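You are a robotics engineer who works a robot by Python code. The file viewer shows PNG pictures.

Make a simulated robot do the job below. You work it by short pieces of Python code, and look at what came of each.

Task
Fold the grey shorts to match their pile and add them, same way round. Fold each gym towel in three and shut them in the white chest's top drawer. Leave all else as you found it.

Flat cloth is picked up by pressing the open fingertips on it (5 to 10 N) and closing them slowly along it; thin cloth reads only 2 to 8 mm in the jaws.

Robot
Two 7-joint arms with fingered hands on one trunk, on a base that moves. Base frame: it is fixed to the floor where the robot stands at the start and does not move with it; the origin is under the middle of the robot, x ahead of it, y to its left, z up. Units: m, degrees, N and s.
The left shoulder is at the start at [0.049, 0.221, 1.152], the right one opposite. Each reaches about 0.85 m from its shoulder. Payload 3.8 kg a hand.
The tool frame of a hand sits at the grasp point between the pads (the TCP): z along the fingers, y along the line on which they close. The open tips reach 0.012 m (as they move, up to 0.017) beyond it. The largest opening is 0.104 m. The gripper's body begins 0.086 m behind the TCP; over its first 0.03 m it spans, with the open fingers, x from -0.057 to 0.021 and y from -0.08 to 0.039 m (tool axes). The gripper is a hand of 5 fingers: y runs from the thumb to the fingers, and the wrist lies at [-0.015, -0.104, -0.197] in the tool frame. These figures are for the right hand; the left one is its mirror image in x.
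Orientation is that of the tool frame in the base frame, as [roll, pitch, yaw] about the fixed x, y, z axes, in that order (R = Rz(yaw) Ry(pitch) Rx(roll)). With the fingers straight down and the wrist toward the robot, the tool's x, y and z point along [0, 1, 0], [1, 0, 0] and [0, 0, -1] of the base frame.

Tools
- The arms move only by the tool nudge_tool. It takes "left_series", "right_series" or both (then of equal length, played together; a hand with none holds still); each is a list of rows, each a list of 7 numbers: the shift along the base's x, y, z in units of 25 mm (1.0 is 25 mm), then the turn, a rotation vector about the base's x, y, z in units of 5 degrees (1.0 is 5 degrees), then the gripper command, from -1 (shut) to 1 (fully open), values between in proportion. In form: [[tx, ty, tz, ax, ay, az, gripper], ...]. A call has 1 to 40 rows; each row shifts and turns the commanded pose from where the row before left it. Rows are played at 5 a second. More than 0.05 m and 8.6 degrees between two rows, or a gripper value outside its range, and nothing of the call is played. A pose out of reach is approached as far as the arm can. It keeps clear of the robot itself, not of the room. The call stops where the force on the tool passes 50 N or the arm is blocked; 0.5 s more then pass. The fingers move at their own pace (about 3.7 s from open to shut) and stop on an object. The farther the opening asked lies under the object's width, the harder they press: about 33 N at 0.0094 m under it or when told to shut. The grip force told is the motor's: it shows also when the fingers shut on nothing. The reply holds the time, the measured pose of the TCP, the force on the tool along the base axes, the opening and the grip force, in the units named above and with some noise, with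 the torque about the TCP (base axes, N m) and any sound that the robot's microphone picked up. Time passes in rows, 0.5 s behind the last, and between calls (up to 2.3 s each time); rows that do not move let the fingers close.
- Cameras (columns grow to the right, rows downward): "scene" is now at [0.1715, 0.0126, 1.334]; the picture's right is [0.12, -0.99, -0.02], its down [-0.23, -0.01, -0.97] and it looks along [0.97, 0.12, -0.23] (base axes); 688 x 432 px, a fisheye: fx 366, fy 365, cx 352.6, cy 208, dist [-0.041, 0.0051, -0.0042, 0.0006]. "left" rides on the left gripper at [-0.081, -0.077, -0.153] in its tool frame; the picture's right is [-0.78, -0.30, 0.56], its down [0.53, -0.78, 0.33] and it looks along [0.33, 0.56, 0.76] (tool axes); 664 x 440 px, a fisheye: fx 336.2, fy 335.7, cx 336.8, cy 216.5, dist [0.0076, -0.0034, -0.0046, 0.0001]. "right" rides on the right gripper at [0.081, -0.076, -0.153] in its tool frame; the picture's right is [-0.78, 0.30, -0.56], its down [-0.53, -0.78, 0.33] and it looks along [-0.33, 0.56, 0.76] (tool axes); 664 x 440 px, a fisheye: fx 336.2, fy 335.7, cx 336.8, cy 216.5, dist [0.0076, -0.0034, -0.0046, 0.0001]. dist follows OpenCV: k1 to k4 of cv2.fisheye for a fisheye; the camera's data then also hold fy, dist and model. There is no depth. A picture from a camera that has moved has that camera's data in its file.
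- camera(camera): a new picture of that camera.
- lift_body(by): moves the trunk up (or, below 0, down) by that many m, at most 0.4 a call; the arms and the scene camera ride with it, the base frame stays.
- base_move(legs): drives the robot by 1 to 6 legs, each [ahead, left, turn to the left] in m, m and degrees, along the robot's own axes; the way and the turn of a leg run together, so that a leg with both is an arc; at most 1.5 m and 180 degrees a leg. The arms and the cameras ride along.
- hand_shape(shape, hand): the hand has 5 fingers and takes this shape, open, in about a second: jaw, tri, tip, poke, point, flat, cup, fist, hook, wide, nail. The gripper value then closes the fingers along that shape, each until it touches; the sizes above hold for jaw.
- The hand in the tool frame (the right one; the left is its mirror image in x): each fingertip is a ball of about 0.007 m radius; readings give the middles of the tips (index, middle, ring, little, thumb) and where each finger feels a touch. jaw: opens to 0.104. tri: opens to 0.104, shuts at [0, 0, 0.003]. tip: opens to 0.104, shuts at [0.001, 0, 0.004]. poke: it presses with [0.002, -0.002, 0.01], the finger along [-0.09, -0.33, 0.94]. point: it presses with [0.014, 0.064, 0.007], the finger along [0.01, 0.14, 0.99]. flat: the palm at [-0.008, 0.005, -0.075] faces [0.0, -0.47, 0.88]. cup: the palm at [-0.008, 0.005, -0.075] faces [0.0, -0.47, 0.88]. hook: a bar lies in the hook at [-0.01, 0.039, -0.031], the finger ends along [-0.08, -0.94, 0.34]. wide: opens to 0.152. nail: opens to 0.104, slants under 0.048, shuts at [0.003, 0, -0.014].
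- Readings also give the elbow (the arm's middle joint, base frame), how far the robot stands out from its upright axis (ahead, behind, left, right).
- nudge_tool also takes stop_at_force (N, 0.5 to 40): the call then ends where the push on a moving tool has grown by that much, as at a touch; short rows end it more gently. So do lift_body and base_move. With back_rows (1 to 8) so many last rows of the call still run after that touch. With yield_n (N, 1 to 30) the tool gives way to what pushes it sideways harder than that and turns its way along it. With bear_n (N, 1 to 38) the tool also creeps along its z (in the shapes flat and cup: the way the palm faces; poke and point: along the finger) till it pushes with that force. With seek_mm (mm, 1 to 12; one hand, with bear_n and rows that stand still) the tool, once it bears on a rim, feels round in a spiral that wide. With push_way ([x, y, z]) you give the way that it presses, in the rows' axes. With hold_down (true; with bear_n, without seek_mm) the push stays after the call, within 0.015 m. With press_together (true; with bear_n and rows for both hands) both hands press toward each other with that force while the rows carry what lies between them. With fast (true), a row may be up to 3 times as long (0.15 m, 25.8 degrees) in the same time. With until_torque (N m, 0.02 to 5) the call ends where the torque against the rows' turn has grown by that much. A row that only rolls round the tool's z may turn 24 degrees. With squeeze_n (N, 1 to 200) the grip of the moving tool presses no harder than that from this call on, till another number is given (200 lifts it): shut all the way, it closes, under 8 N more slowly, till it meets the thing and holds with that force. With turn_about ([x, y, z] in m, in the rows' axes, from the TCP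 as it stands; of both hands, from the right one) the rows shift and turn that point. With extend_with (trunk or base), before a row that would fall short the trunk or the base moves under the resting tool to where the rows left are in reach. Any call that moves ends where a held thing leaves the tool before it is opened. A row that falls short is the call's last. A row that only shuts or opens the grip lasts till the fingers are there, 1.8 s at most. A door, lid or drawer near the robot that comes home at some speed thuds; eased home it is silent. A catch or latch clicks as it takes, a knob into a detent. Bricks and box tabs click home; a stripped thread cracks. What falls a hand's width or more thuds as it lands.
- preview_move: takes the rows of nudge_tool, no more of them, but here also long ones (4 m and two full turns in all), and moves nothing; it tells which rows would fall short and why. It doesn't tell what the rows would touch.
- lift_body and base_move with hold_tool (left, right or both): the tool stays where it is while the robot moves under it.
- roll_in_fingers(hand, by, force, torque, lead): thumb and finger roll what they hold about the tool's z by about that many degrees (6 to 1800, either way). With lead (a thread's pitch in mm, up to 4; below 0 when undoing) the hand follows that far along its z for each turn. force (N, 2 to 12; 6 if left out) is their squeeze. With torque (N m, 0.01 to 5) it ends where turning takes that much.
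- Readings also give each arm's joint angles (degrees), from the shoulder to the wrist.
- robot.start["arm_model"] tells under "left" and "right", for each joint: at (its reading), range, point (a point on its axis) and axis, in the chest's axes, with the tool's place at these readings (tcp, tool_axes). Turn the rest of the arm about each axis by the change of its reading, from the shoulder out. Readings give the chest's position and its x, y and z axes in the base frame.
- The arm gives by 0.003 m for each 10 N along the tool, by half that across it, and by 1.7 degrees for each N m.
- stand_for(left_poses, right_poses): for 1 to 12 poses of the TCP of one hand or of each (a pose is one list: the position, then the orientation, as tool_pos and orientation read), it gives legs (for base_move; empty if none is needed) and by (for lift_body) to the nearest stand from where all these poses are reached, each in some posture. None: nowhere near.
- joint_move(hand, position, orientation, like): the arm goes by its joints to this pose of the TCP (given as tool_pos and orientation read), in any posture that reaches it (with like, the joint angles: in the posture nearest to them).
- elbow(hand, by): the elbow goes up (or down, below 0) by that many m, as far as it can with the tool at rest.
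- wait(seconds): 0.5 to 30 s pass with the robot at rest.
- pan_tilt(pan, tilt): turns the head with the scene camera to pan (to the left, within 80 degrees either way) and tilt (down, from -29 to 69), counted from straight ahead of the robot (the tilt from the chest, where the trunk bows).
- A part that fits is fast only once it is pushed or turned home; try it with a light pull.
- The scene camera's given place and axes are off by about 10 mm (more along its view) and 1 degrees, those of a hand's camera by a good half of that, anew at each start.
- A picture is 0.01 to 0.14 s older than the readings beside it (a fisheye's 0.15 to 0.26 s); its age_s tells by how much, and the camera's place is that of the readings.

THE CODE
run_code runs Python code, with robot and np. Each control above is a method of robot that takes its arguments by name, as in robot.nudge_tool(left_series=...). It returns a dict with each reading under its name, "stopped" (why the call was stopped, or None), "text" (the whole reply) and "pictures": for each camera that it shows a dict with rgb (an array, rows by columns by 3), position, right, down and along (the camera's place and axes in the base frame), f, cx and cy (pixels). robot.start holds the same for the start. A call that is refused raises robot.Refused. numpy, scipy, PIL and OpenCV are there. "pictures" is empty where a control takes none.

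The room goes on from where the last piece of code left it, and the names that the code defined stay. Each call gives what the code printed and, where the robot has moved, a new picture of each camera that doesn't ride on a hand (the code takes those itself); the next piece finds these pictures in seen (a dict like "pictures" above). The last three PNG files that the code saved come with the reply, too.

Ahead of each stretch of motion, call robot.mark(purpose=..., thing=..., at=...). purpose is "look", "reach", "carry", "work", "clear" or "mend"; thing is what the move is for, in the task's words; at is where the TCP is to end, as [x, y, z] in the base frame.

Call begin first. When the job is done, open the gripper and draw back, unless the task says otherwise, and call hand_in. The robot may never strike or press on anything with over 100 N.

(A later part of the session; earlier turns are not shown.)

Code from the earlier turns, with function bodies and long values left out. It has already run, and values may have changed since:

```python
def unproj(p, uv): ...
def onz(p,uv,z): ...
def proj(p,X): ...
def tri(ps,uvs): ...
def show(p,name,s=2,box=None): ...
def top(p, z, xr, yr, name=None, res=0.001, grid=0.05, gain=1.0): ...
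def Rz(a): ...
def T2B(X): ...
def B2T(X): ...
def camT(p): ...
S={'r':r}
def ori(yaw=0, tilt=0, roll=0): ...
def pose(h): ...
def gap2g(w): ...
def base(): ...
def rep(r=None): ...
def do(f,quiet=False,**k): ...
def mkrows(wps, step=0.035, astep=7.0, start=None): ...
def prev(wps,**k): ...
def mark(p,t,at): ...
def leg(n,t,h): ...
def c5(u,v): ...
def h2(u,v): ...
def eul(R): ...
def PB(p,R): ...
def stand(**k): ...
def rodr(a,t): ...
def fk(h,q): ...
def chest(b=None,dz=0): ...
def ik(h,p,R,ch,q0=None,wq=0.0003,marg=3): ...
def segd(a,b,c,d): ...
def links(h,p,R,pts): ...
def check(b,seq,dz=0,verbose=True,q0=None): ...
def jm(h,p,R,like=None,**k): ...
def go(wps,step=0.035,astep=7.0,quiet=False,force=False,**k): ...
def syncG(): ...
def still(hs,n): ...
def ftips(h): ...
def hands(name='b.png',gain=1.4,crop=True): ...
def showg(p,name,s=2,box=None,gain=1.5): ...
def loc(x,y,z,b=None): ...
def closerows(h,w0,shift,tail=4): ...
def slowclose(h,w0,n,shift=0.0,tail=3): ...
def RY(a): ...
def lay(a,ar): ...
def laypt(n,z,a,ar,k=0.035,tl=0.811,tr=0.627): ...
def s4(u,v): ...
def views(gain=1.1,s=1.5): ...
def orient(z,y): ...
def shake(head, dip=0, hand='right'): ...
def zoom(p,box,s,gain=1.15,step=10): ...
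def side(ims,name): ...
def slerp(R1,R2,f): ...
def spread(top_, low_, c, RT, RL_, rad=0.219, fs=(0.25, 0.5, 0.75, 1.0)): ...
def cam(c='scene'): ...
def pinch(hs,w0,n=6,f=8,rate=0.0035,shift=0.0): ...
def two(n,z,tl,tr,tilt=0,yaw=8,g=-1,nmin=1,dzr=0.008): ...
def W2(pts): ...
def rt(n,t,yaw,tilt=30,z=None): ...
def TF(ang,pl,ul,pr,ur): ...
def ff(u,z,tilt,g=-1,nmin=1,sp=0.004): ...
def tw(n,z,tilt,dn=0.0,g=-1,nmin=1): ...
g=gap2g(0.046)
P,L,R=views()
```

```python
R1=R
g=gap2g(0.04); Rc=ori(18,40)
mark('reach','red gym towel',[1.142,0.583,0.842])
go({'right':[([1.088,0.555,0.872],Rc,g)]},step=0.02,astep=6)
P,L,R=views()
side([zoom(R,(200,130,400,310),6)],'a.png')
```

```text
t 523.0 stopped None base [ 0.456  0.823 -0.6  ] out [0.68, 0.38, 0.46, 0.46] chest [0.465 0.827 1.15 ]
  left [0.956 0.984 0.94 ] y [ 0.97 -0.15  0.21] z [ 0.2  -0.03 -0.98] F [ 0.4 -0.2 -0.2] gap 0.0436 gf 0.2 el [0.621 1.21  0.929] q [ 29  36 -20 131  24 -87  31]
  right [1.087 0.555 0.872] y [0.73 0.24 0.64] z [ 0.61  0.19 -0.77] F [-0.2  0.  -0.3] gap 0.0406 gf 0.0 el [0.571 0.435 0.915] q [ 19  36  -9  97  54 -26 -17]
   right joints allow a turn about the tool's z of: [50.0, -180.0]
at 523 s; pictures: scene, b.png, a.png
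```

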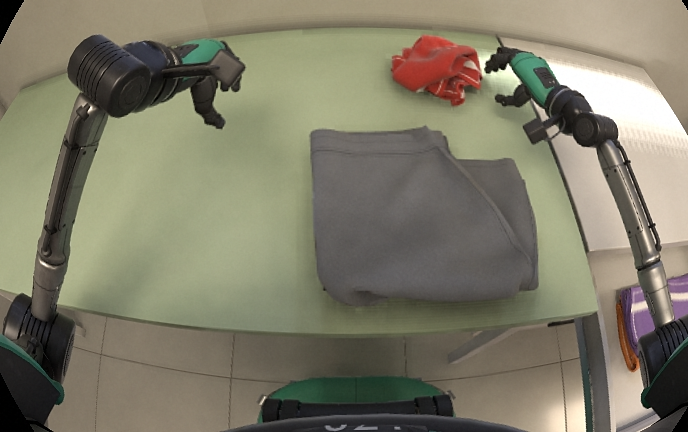

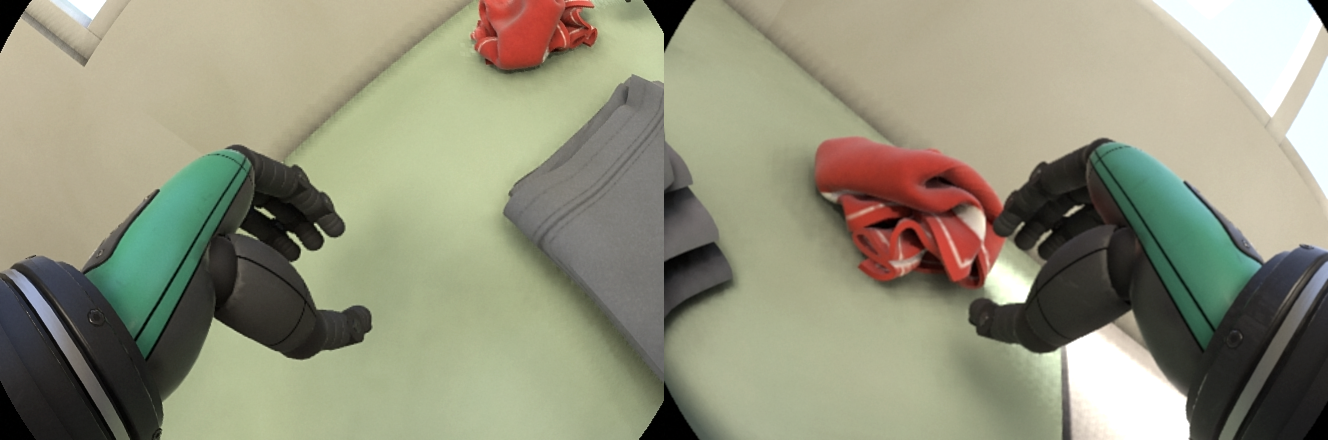

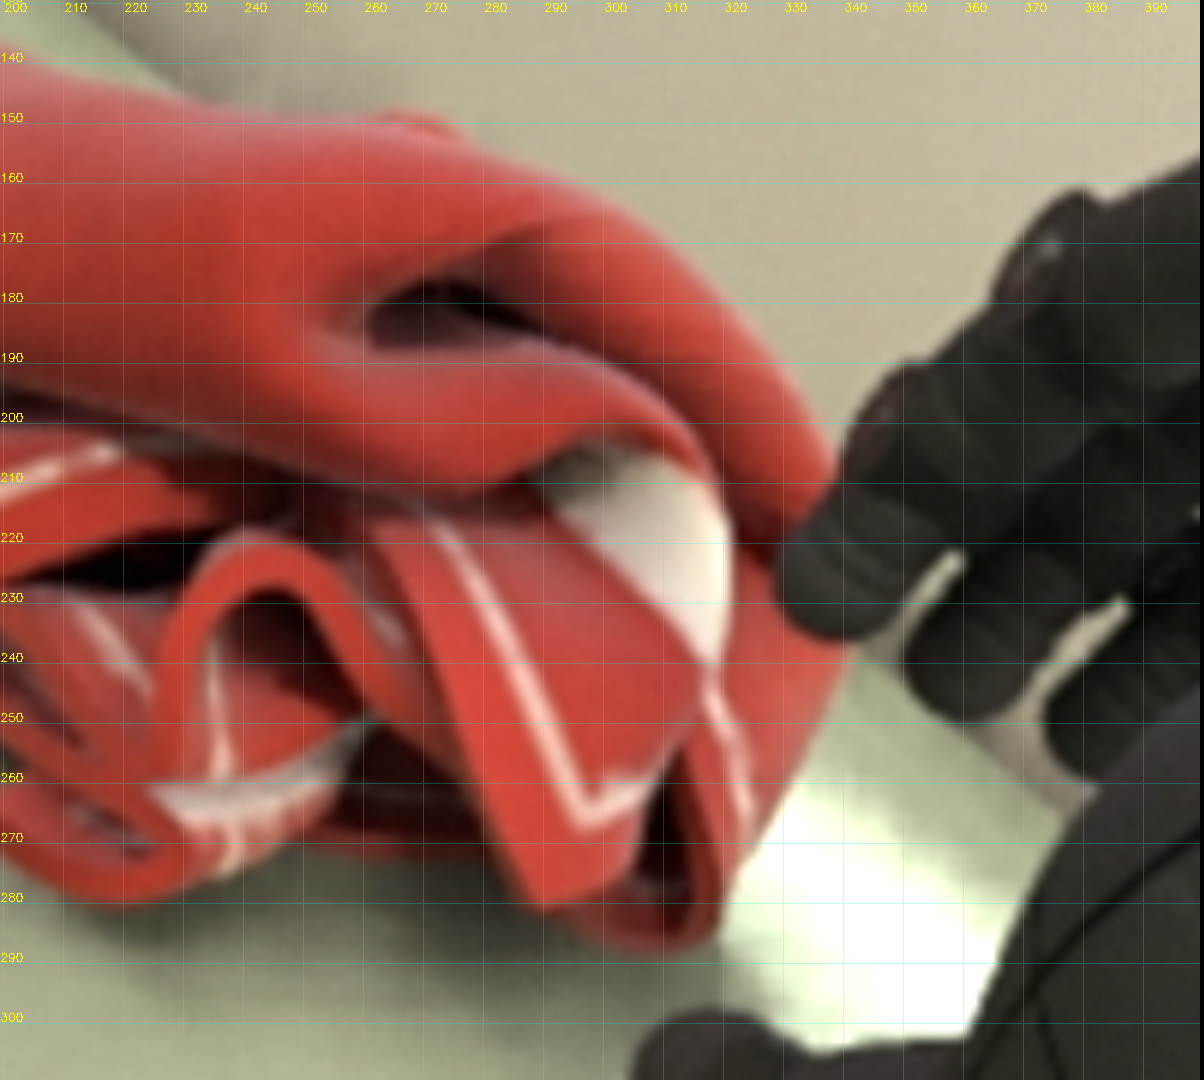

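```python
for nm,a,b_ in [('tip',(259.5,264),(290,281)),('seam',(265,251),(297,266)),('seam in',(244,207),(273,217)),('stripe in',(264,191),(289,210)),('stripe out',(286,225),(318,241)),('C2',(176,256),(194,265)),('archtop',(213,222),(243,222)),('fold r',(296,243),(316,286))]:
    print(nm,tri([R1,R],[a,b_]))
print(ftips('right'))
showg(R,'a.png',7,(140,170,330,300),1.3)
```

```text
tip (array([1.115, 0.567, 0.832]), [0.647453118968726, 0.7327697819903193])
seam (array([1.122, 0.57 , 0.841]), [0.4364444314788001, 0.48703632762465526])
seam in (array([1.133, 0.603, 0.853]), [2.073425025261125, 2.143762935488345])
stripe in (array([1.153, 0.598, 0.858]), [2.68649004794034, 2.702423700155521])
stripe out (array([1.14 , 0.568, 0.858]), [0.4507089315833014, 0.47731907911610816])
C2 (array([1.092, 0.623, 0.808]), [1.0248962386209133, 1.1842029174081183])
archtop (array([1.112, 0.615, 0.846]), [1.9641631665970096, 2.104371775314889])
fold r (array([1.165, 0.543, 0.817]), [1.271448215476047, 1.3762843439314467])
[[1.108 0.569 0.886]
 [1.113 0.551 0.886]
 [1.116 0.536 0.889]
 [1.115 0.52  0.9  ]
 [1.068 0.549 0.851]]
at 523 s; pictures: a.png
```

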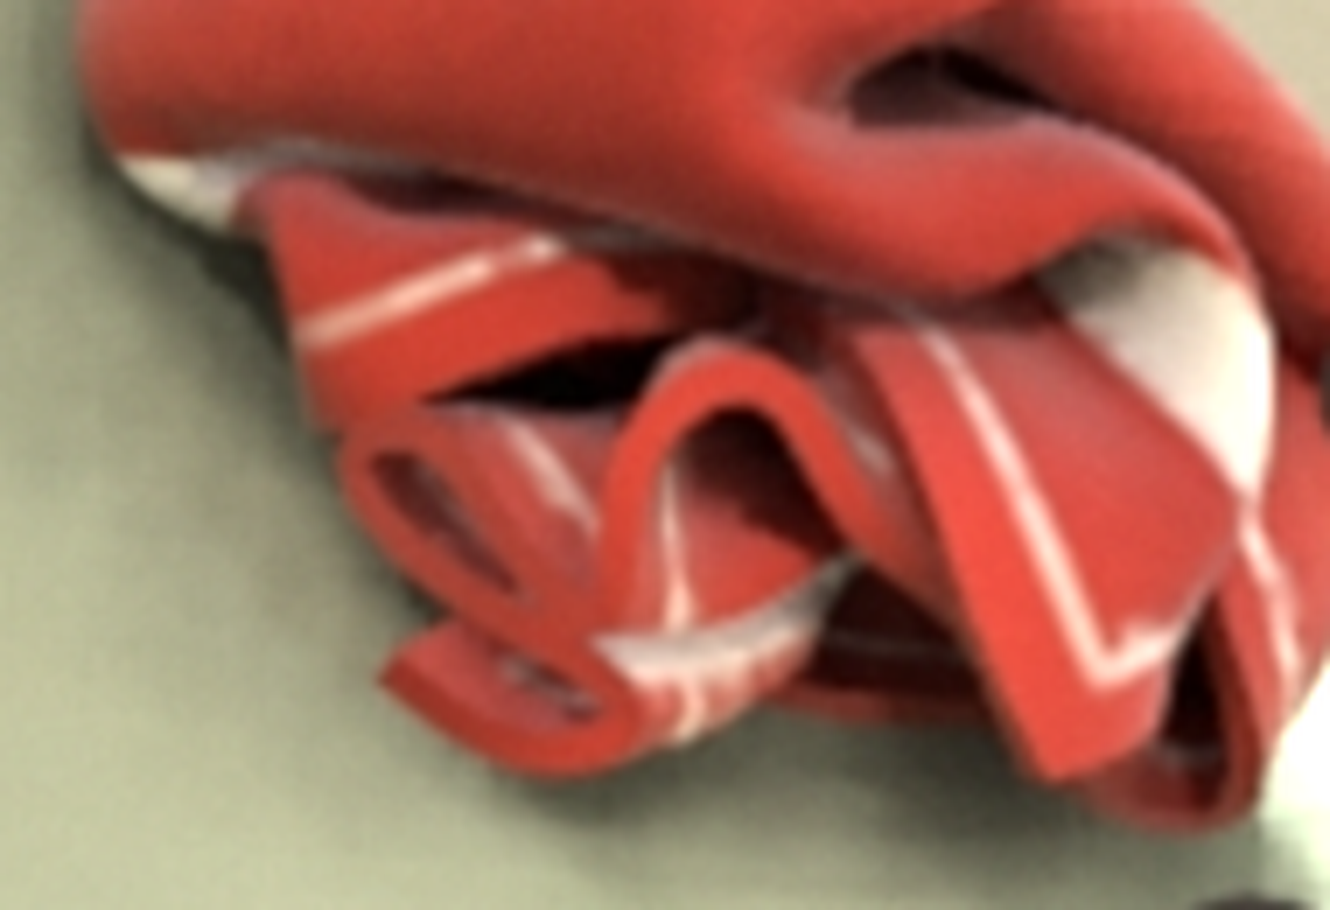

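```python
for nm,a,b_ in [('lip',(272,186),(299,201)),('lip r',(288,197),(316,209)),('lip top',(277,168),(292,188)),('hollow',(216,179),(252,184)),('roll end',(315,186),(330,216)),('roll crest',(250,158),(290,165))]:
    print(nm,tri([R1,R],[a,b_]))
for yaw,tilt,w in [(18,48,0.056),(22,52,0.06),(25,55,0.06)]:
    Rc=ori(yaw,tilt); th=np.array([0,-(w+0.014)/2,0.002]); X=np.array([1.121,0.572,0.818]); p=X-Rc@th
    pts={'idx':[0.006,(w+0.014)/2,0.003],'mid':[-0.011,(w+0.014)/2,0.004],'ring':[-0.028,(w+0.014)/2,0],'cam':[0.081,-0.076,-0.153],'wrist':[-0.015,-0.104,-0.197],'body':[0,-0.08,-0.086],'knuck':[0,-0.062,-0.045]}
    print(yaw,tilt,{k:(p+Rc@np.array(v)).round(3).tolist() for k,v in pts.items()})
print('pile corners',tri([R1,P],[(741-664,320),(890/2,270/2)]))
top(P,0.85,(0.85,1.15),(0.5,0.8),'a.png',res=0.0005,grid=0.02)
```

```text
lip (array([1.152, 0.596, 0.869]), [2.7698040844910543, 2.7433503298010447])
lip r (array([1.148, 0.582, 0.874]), [2.861177796099981, 2.846545634713069])
lip top (array([1.167, 0.604, 0.871]), [7.598275900078297, 7.387808537183731])
hollow (array([1.131, 0.63 , 0.863]), [0.31027325130182914, 0.31028355184173234])
roll end (array([1.182, 0.568, 0.868]), [4.98760943690823, 4.901111652798324])
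roll crest (array([1.143, 0.619, 0.887]), [0.6248327578113423, 0.6203411820681523])
18 48 {'idx': [1.164, 0.592, 0.869], 'mid': [1.17, 0.576, 0.869], 'ring': [1.173, 0.559, 0.871], 'cam': [0.96, 0.605, 0.891], 'wrist': [0.941, 0.498, 0.9], 'body': [1.03, 0.542, 0.843], 'knuck': [1.071, 0.556, 0.829]}
22 52 {'idx': [1.162, 0.595, 0.876], 'mid': [1.169, 0.579, 0.875], 'ring': [1.172, 0.563, 0.878], 'cam': [0.955, 0.592, 0.883], 'wrist': [0.943, 0.484, 0.888], 'body': [1.032, 0.536, 0.838], 'knuck': [1.072, 0.552, 0.827]}
25 55 {'idx': [1.158, 0.596, 0.878], 'mid': [1.166, 0.581, 0.877], 'ring': [1.17, 0.564, 0.88], 'cam': [0.951, 0.582, 0.875], 'wrist': [0.945, 0.473, 0.877], 'body': [1.033, 0.531, 0.833], 'knuck': [1.073, 0.55, 0.824]}
pile corners (array([1.011, 0.658, 0.813]), [8.494631806618742, 3.126783465297678])
at 523 s; pictures: a.png
```

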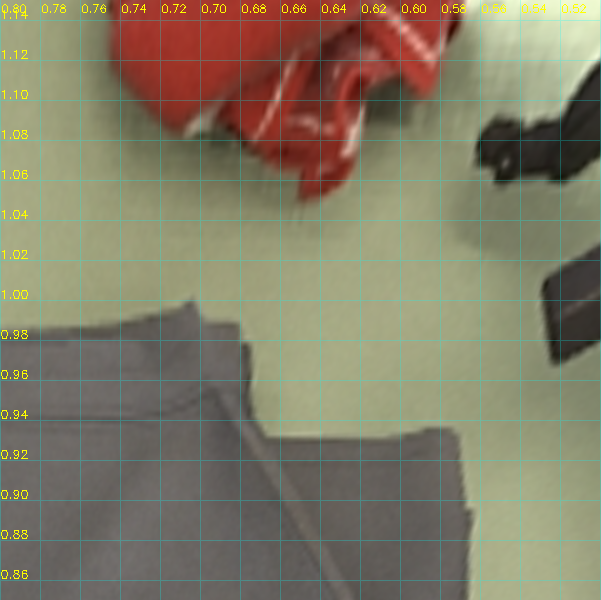

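```python
w=0.08; g=gap2g(w); Rc=ori(23,50); th=np.array([0,-(w+0.014)/2,0.002])
def tp(X): return np.array(X)-Rc@th
go({'right':[(tp([1.092,0.56,0.838]),Rc,g,6),(tp([1.099,0.562,0.819]),Rc,g,3),(tp([1.122,0.572,0.818]),Rc,g,3)]},step=0.015,astep=5)
R=cam('right'); print(ftips('right'))
side([zoom(R,(220,160,400,360),5)],'a.png')
```

```text
t 525.8 stopped None base [ 0.456  0.823 -0.6  ] out [0.75, 0.38, 0.46, 0.42] chest [0.465 0.827 1.15 ]
  left [0.956 0.984 0.94 ] y [ 0.97 -0.15  0.21] z [ 0.2  -0.03 -0.98] F [ 0.2 -0.  -0.2] gap 0.0436 gf 0.1 el [0.621 1.21  0.929] q [ 29  36 -20 131  24 -87  31]
  right [1.149 0.584 0.856] y [0.59 0.25 0.76] z [ 0.71  0.3  -0.64] F [ 0.2  0.2 -0.2] gap 0.0795 gf 0.1 el [0.625 0.475 0.912] q [ 30  27 -14  75 103 -20 -73]
   right joints allow a turn about the tool's z of: [10.0, -150.0]
[[1.178 0.603 0.89 ]
 [1.185 0.586 0.889]
 [1.189 0.571 0.892]
 [1.184 0.553 0.901]
 [1.124 0.573 0.817]]
at 526 s; pictures: scene, a.png
```

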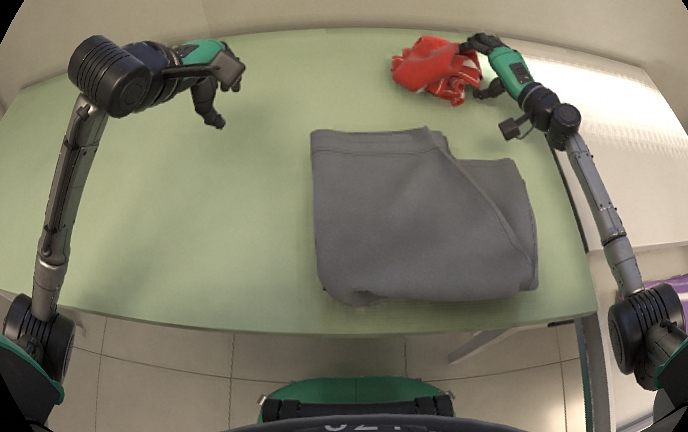

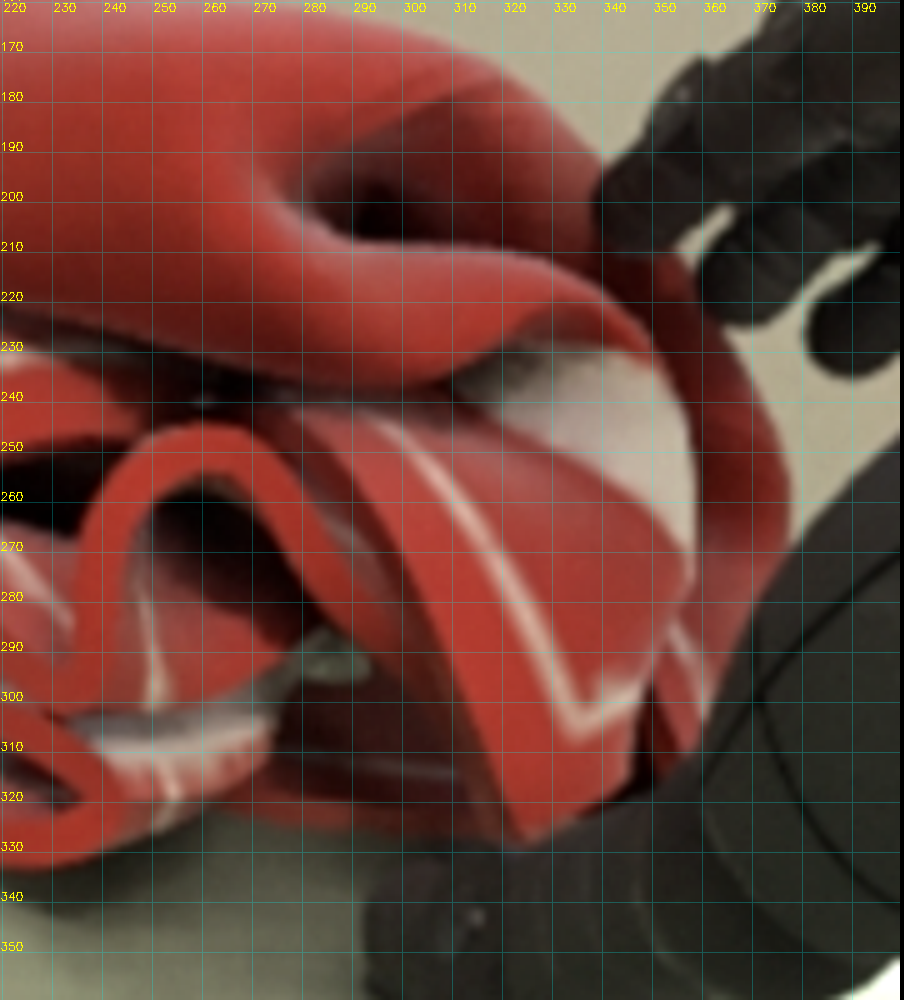

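```python
Rc=ori(21,45)
go({'right':[(tp([1.126,0.574,0.835]),ori(22,47),g,2),(tp([1.127,0.574,0.853]),Rc,g,2)]},step=0.012,astep=5)
R=cam('right'); print(ftips('right')); P=cam()
side([zoom(R,(240,200,420,400),5),zoom(P,(440,30,520,120),10)],'a.png')
```

```text
t 527.0 stopped None base [ 0.456  0.823 -0.6  ] out [0.76, 0.38, 0.46, 0.48] chest [0.465 0.827 1.15 ]
  left [0.956 0.984 0.94 ] y [ 0.97 -0.15  0.21] z [ 0.21 -0.03 -0.98] F [ 0.2 -0.  -0.2] gap 0.0436 gf 0.1 el [0.621 1.21  0.929] q [ 29  36 -20 131  24 -87  31]
  right [1.156 0.585 0.888] y [0.66 0.25 0.71] z [ 0.66  0.26 -0.7 ] F [ 0.   0.1 -0.2] gap 0.0795 gf 0.1 el [0.64  0.425 0.96 ] q [ 40  40 -32  80  76 -11 -28]
   right joints allow a turn about the tool's z of: [0.0, 0.0]
[[1.188 0.604 0.919]
 [1.194 0.589 0.919]
 [1.199 0.571 0.922]
 [1.193 0.554 0.932]
 [1.128 0.573 0.851]]
at 527 s; pictures: scene, a.png
```

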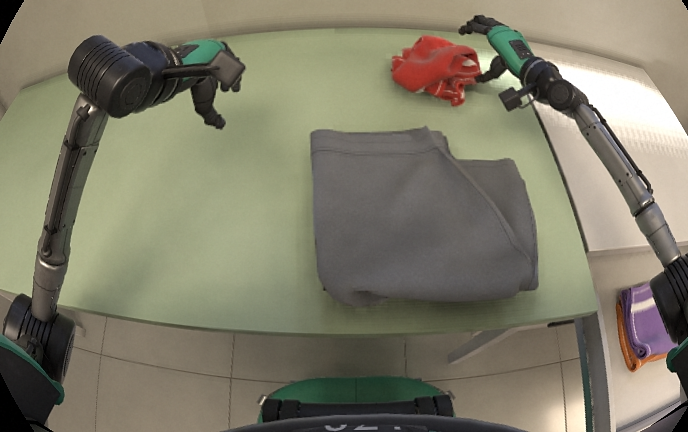

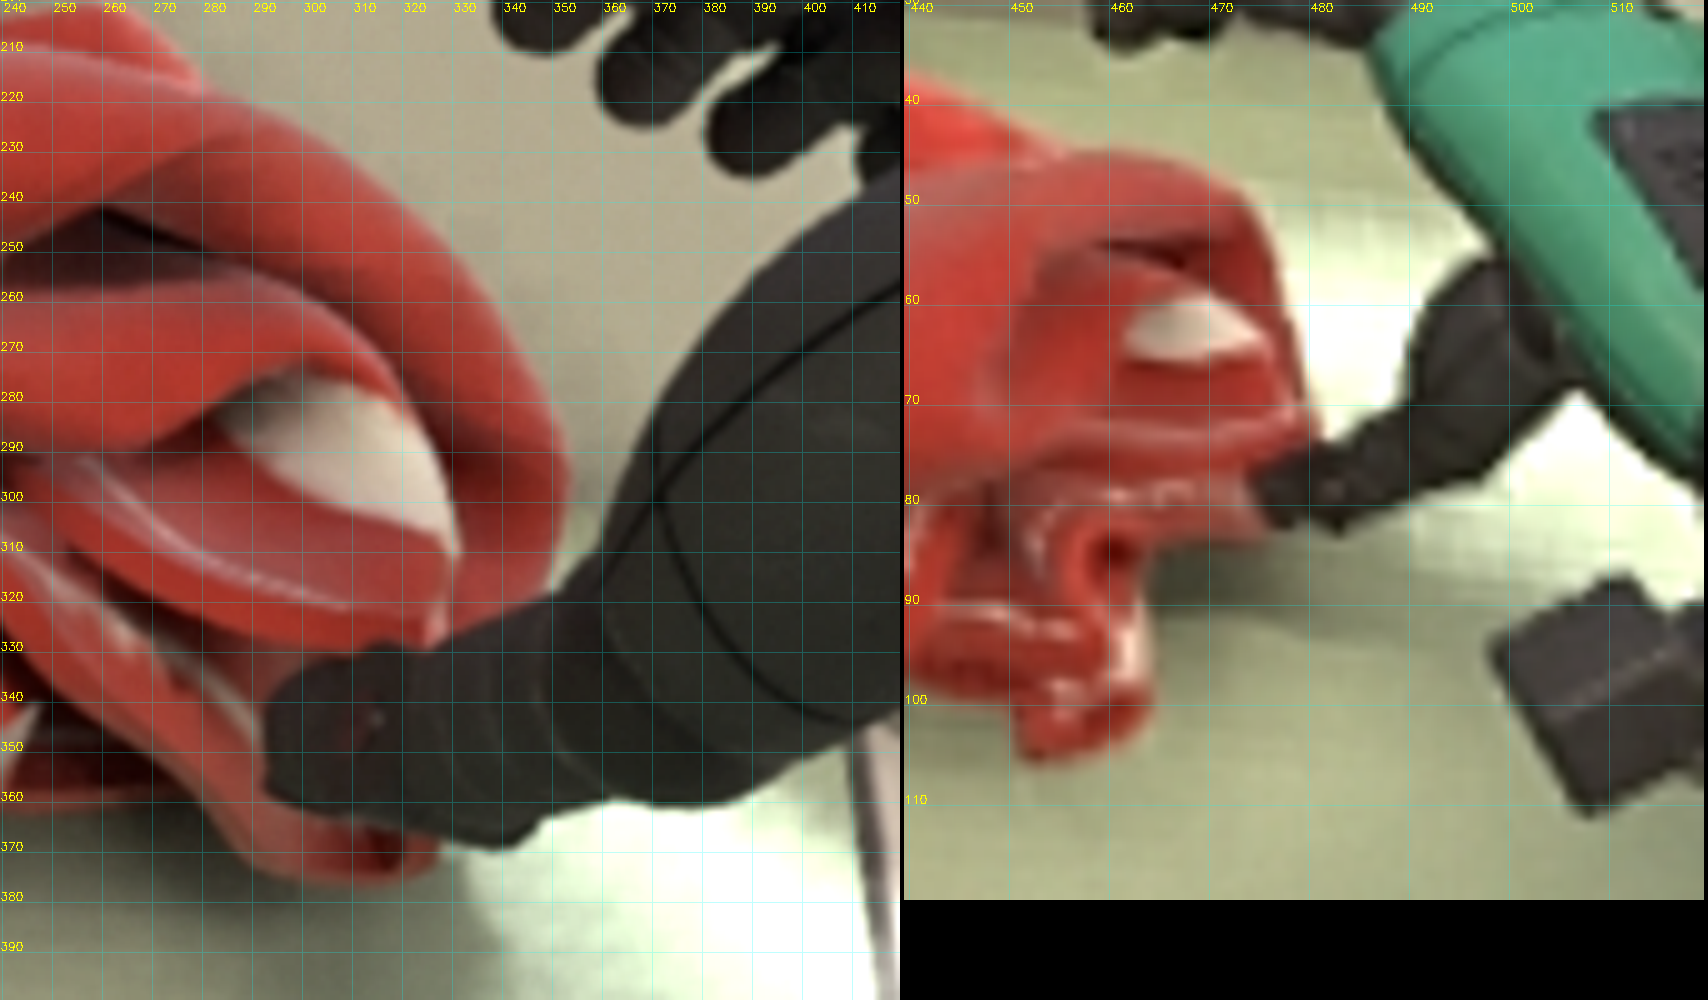

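```python
print(tri([P,R],[(480.5,73),(326,330)]),tri([P,R],[(462,64),(283,285)]), 'thumb',tri([P,R],[(476.5,79),(301,346)]))
Rc=ori(19,41)
go({'right':[(tp([1.136,0.583,0.854]),Rc,g,3)]},step=0.012,astep=5)
R=cam('right'); print(ftips('right')); P=cam()
side([zoom(R,(240,200,420,400),5),zoom(P,(440,30,520,120),10)],'a.png')
```

```text
(array([1.151, 0.568, 0.853]), [1.0208169241623652, 3.571233669023993]) (array([1.176, 0.602, 0.852]), [0.48221841151032024, 1.5681394943102023]) thumb (array([1.158, 0.571, 0.832]), [0.35782165694518814, 1.1592755767767577])
t 528.5 stopped None base [ 0.456  0.823 -0.6  ] out [0.77, 0.38, 0.46, 0.45] chest [0.465 0.827 1.15 ]
  left [0.956 0.984 0.94 ] y [ 0.97 -0.15  0.21] z [ 0.2  -0.03 -0.98] F [ 0.3 -0.1 -0.3] gap 0.0436 gf 0.0 el [0.621 1.21  0.929] q [ 29  36 -20 131  24 -87  31]
  right [1.168 0.594 0.887] y [0.71 0.24 0.66] z [ 0.62  0.22 -0.75] F [ 0.1 -0.  -0.1] gap 0.0795 gf 0.0 el [0.653 0.45  0.947] q [ 40  34 -26  79  56 -20 -14]
   right joints allow a turn about the tool's z of: [70.0, 0.0]
[[1.202 0.612 0.915]
 [1.208 0.597 0.915]
 [1.212 0.579 0.918]
 [1.207 0.563 0.928]
 [1.136 0.583 0.852]]
at 528 s; pictures: scene, a.png
```

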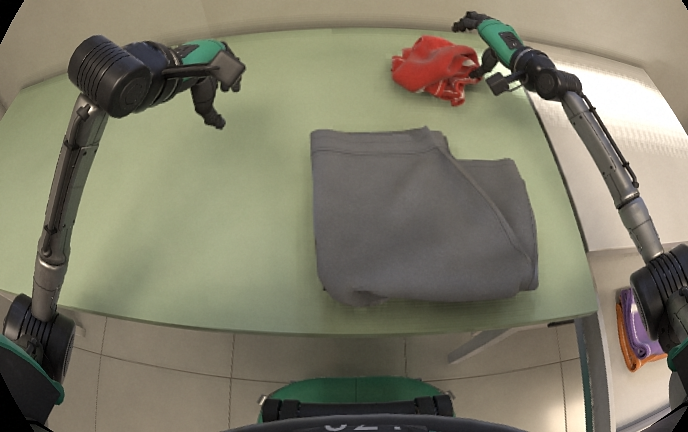

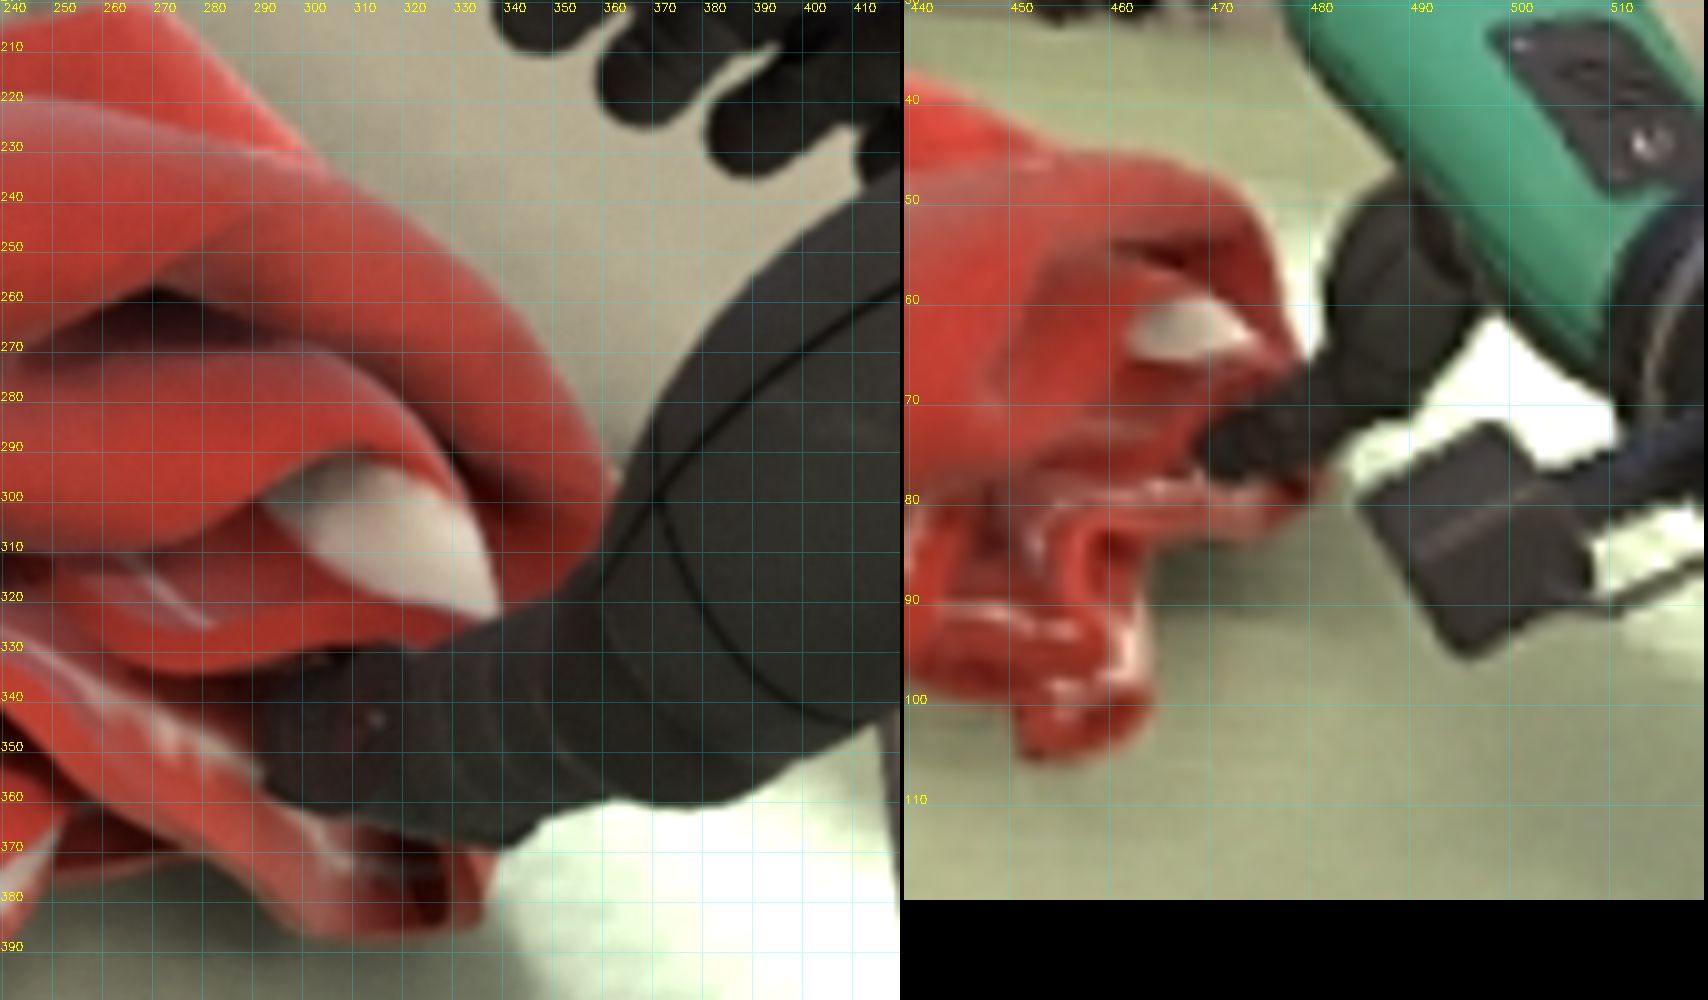

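```python
def tp2(X,w,Rc): return np.array(X)-Rc@np.array([0,-(w+0.014)/2,0.002])
Rc=ori(18,42)
X0=np.array([1.136,0.583,0.854]); X1=np.array([1.132,0.581,0.865])
ws=np.linspace(0.08,0.03,11)[1:]
go({'right':[(tp2(X0+(X1-X0)*min(1,(i+1)/4),w,Rc),Rc,gap2g(w)) for i,w in enumerate(ws)]},step=0.02,astep=5)
R=cam('right'); print(ftips('right')); P=cam()
side([zoom(R,(240,180,420,380),5),zoom(P,(440,30,520,120),10)],'a.png')
```

```text
t 531.0 stopped None base [ 0.456  0.823 -0.6  ] out [0.73, 0.38, 0.46, 0.46] chest [0.465 0.826 1.15 ]
  left [0.956 0.984 0.94 ] y [ 0.97 -0.15  0.21] z [ 0.2  -0.03 -0.98] F [ 0.4 -0.1 -0.2] gap 0.0436 gf 0.0 el [0.621 1.21  0.929] q [ 29  36 -20 131  24 -87  31]
  right [1.147 0.587 0.88 ] y [0.71 0.24 0.67] z [ 0.63  0.21 -0.75] F [0.  0.2 0. ] gap 0.0317 gf 0.0 el [0.63  0.444 0.936] q [ 34  35 -23  85  51 -19 -11]
   right joints allow a turn about the tool's z of: [50.0, 0.0]
[[1.163 0.598 0.891]
 [1.169 0.583 0.894]
 [1.17  0.565 0.894]
 [1.169 0.549 0.905]
 [1.134 0.582 0.865]]
at 531 s; pictures: scene, a.png
```

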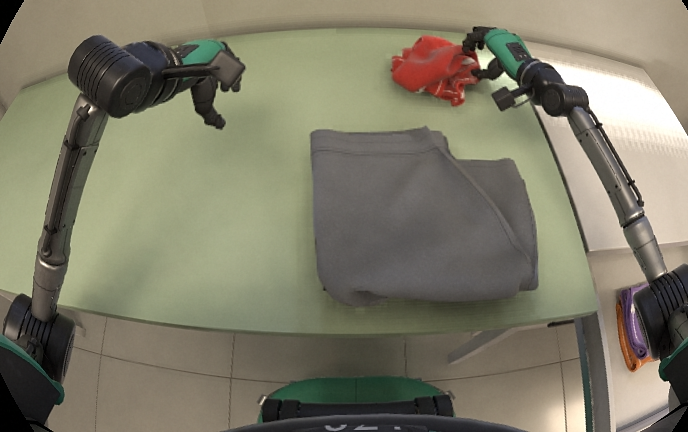

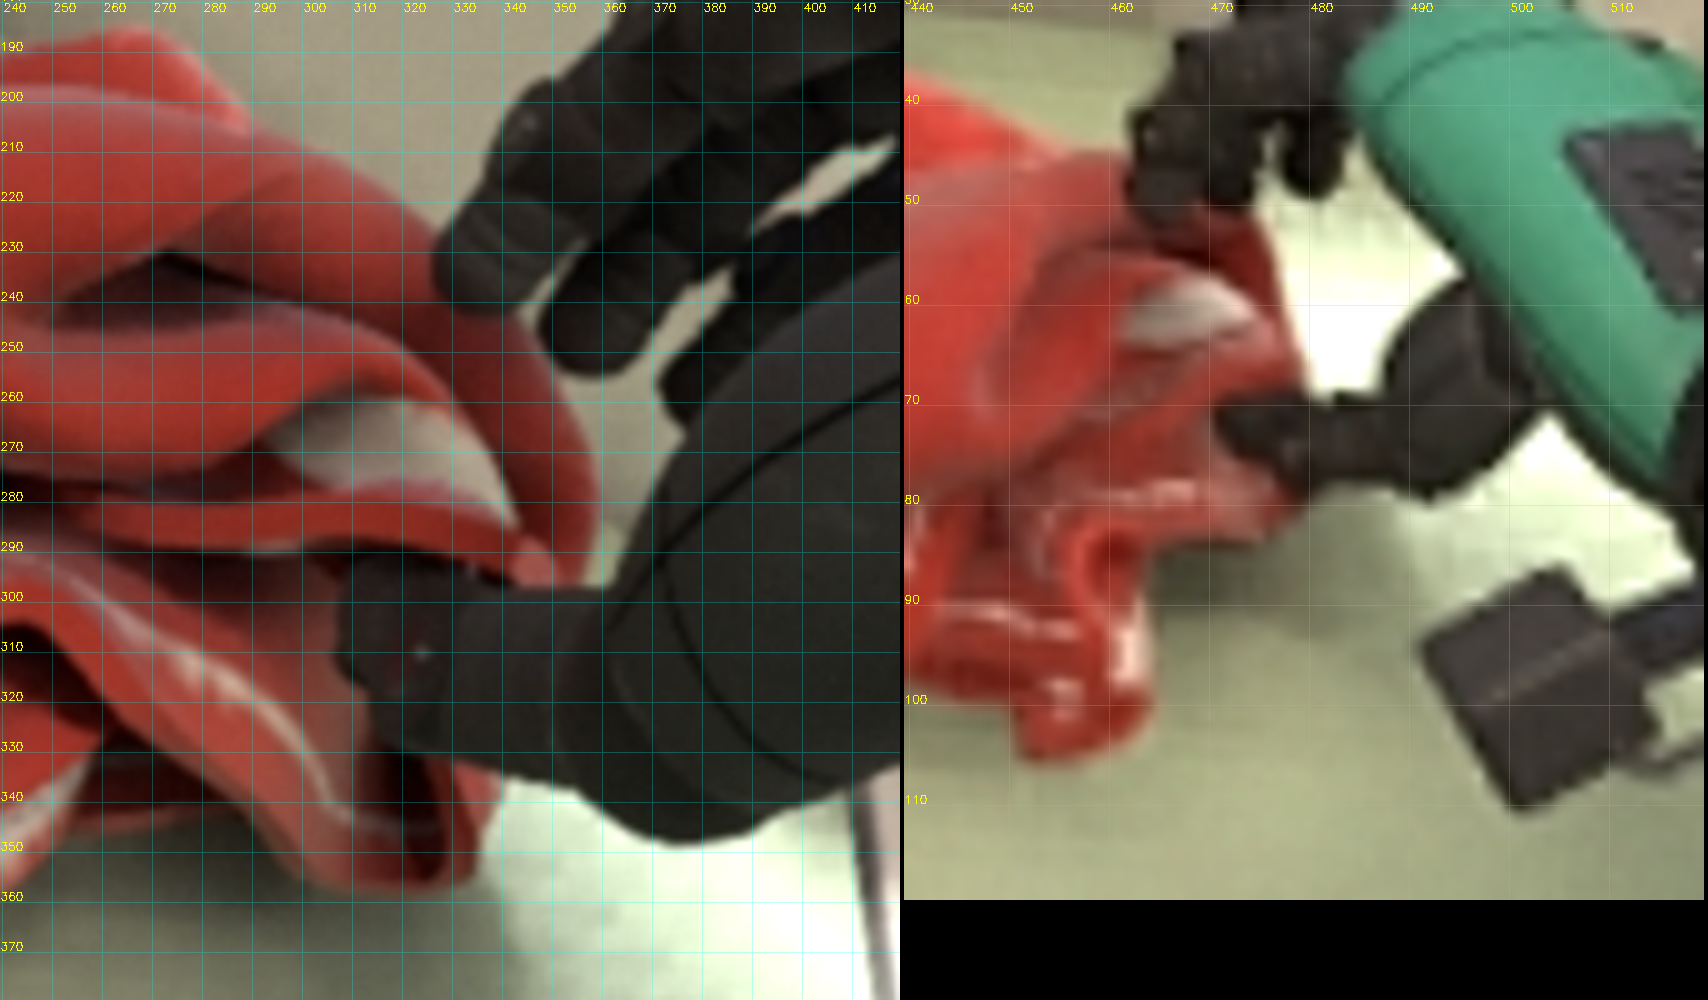

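```python
X2=np.array([1.134,0.582,0.866])
ws=np.linspace(0.03,0.0,7)[1:]
go({'right':[(tp2(X2,w,Rc),Rc,gap2g(w)) for w in ws]+[(None,None,-1,3)]},step=0.02,astep=5)
R=cam('right'); print(S['r']['right_fingertips']); P=cam()
side([zoom(R,(240,180,420,380),5),zoom(P,(440,30,520,120),10)],'a.png')
```

```text
t 533.3 stopped None base [ 0.456  0.823 -0.6  ] out [0.71, 0.38, 0.46, 0.46] chest [0.465 0.826 1.15 ]
  left [0.956 0.984 0.94 ] y [ 0.97 -0.15  0.21] z [ 0.2  -0.03 -0.98] F [ 0.3 -0.1 -0.2] gap 0.0436 gf 0.0 el [0.621 1.21  0.929] q [ 29  36 -20 131  24 -87  31]
  right [1.138 0.583 0.873] y [0.71 0.24 0.67] z [ 0.63  0.21 -0.75] F [0.3 0.3 0. ] gap 0.0 gf 32.7 el [0.621 0.439 0.934] q [ 32  36 -23  86  52 -18 -11]
   right joints allow a turn about the tool's z of: [50.0, 0.0]
[[0.0057, 0.0066, 0.0049], [-0.0095, 0.0041, 0.0041], [-0.0281, 0.0005, -0.0005], [-0.0426, 0.0014, -0.0117], [0.0002, -0.0102, 0.004]]
at 533 s; pictures: scene, a.png
```

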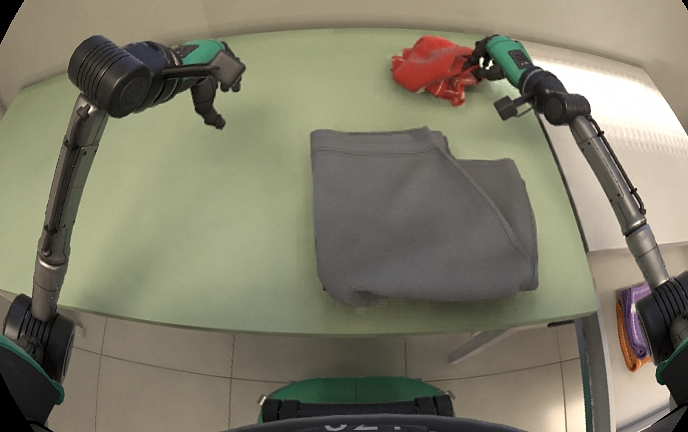

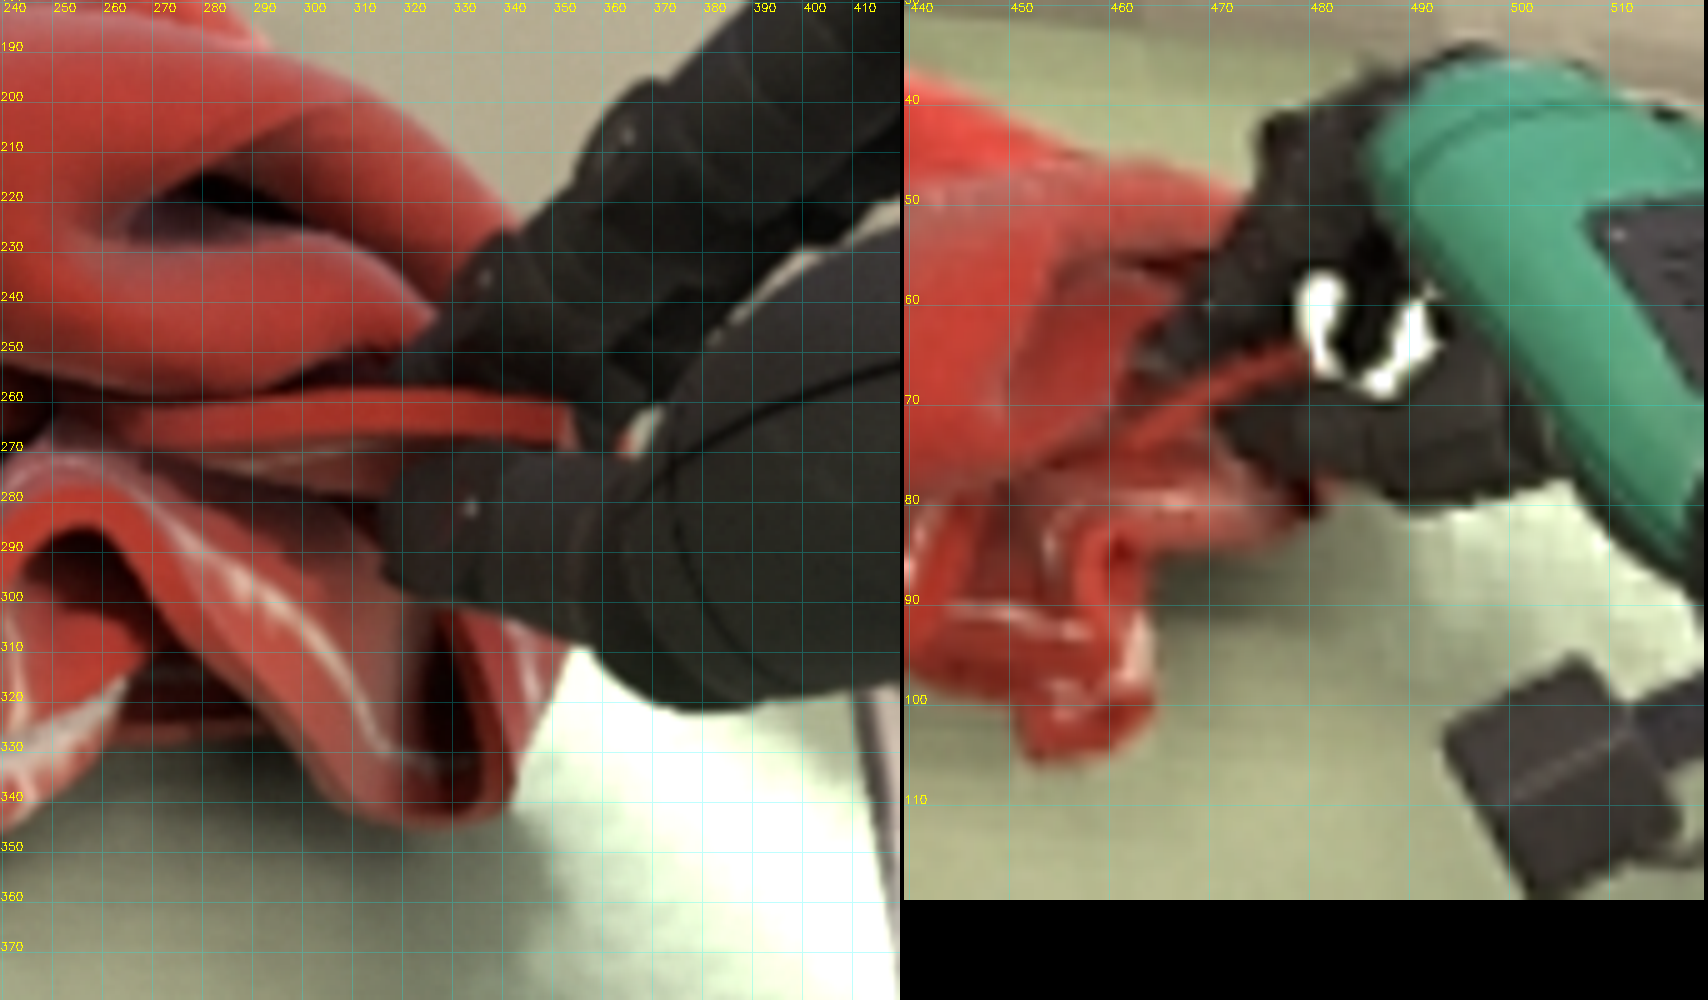

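```python
mark('work','red gym towel',[1.05,0.37,0.84])
go({'right':[([1.11,0.53,0.862],ori(12,32),-1),([1.08,0.45,0.848],ori(6,22),-1),([1.05,0.37,0.84],ori(0,16),-1)]},step=0.018,astep=5)
P,L,R=views()
showg(P,'c.png',6,(380,10,600,150),1.15)
```

```text
t 536.8 stopped None base [ 0.456  0.823 -0.6  ] out [0.64, 0.38, 0.46, 0.52] chest [0.464 0.826 1.15 ]
  left [0.956 0.984 0.94 ] y [ 0.97 -0.15  0.21] z [ 0.2  -0.03 -0.98] F [ 0.2 -0.  -0.2] gap 0.0436 gf 0.2 el [0.621 1.21  0.929] q [ 29  36 -20 131  24 -87  31]
  right [1.049 0.37  0.84 ] y [ 0.96 -0.    0.28] z [ 0.28  0.   -0.96] F [-0.1  0.2 -0.4] gap 0.0 gf 33.3 el [0.566 0.376 0.973] q [ 21  52  -5  88  52 -45   1]
   right joints allow a turn about the tool's z of: [160.0, -90.0]
at 537 s; pictures: scene, a.png, b.png, c.png
```

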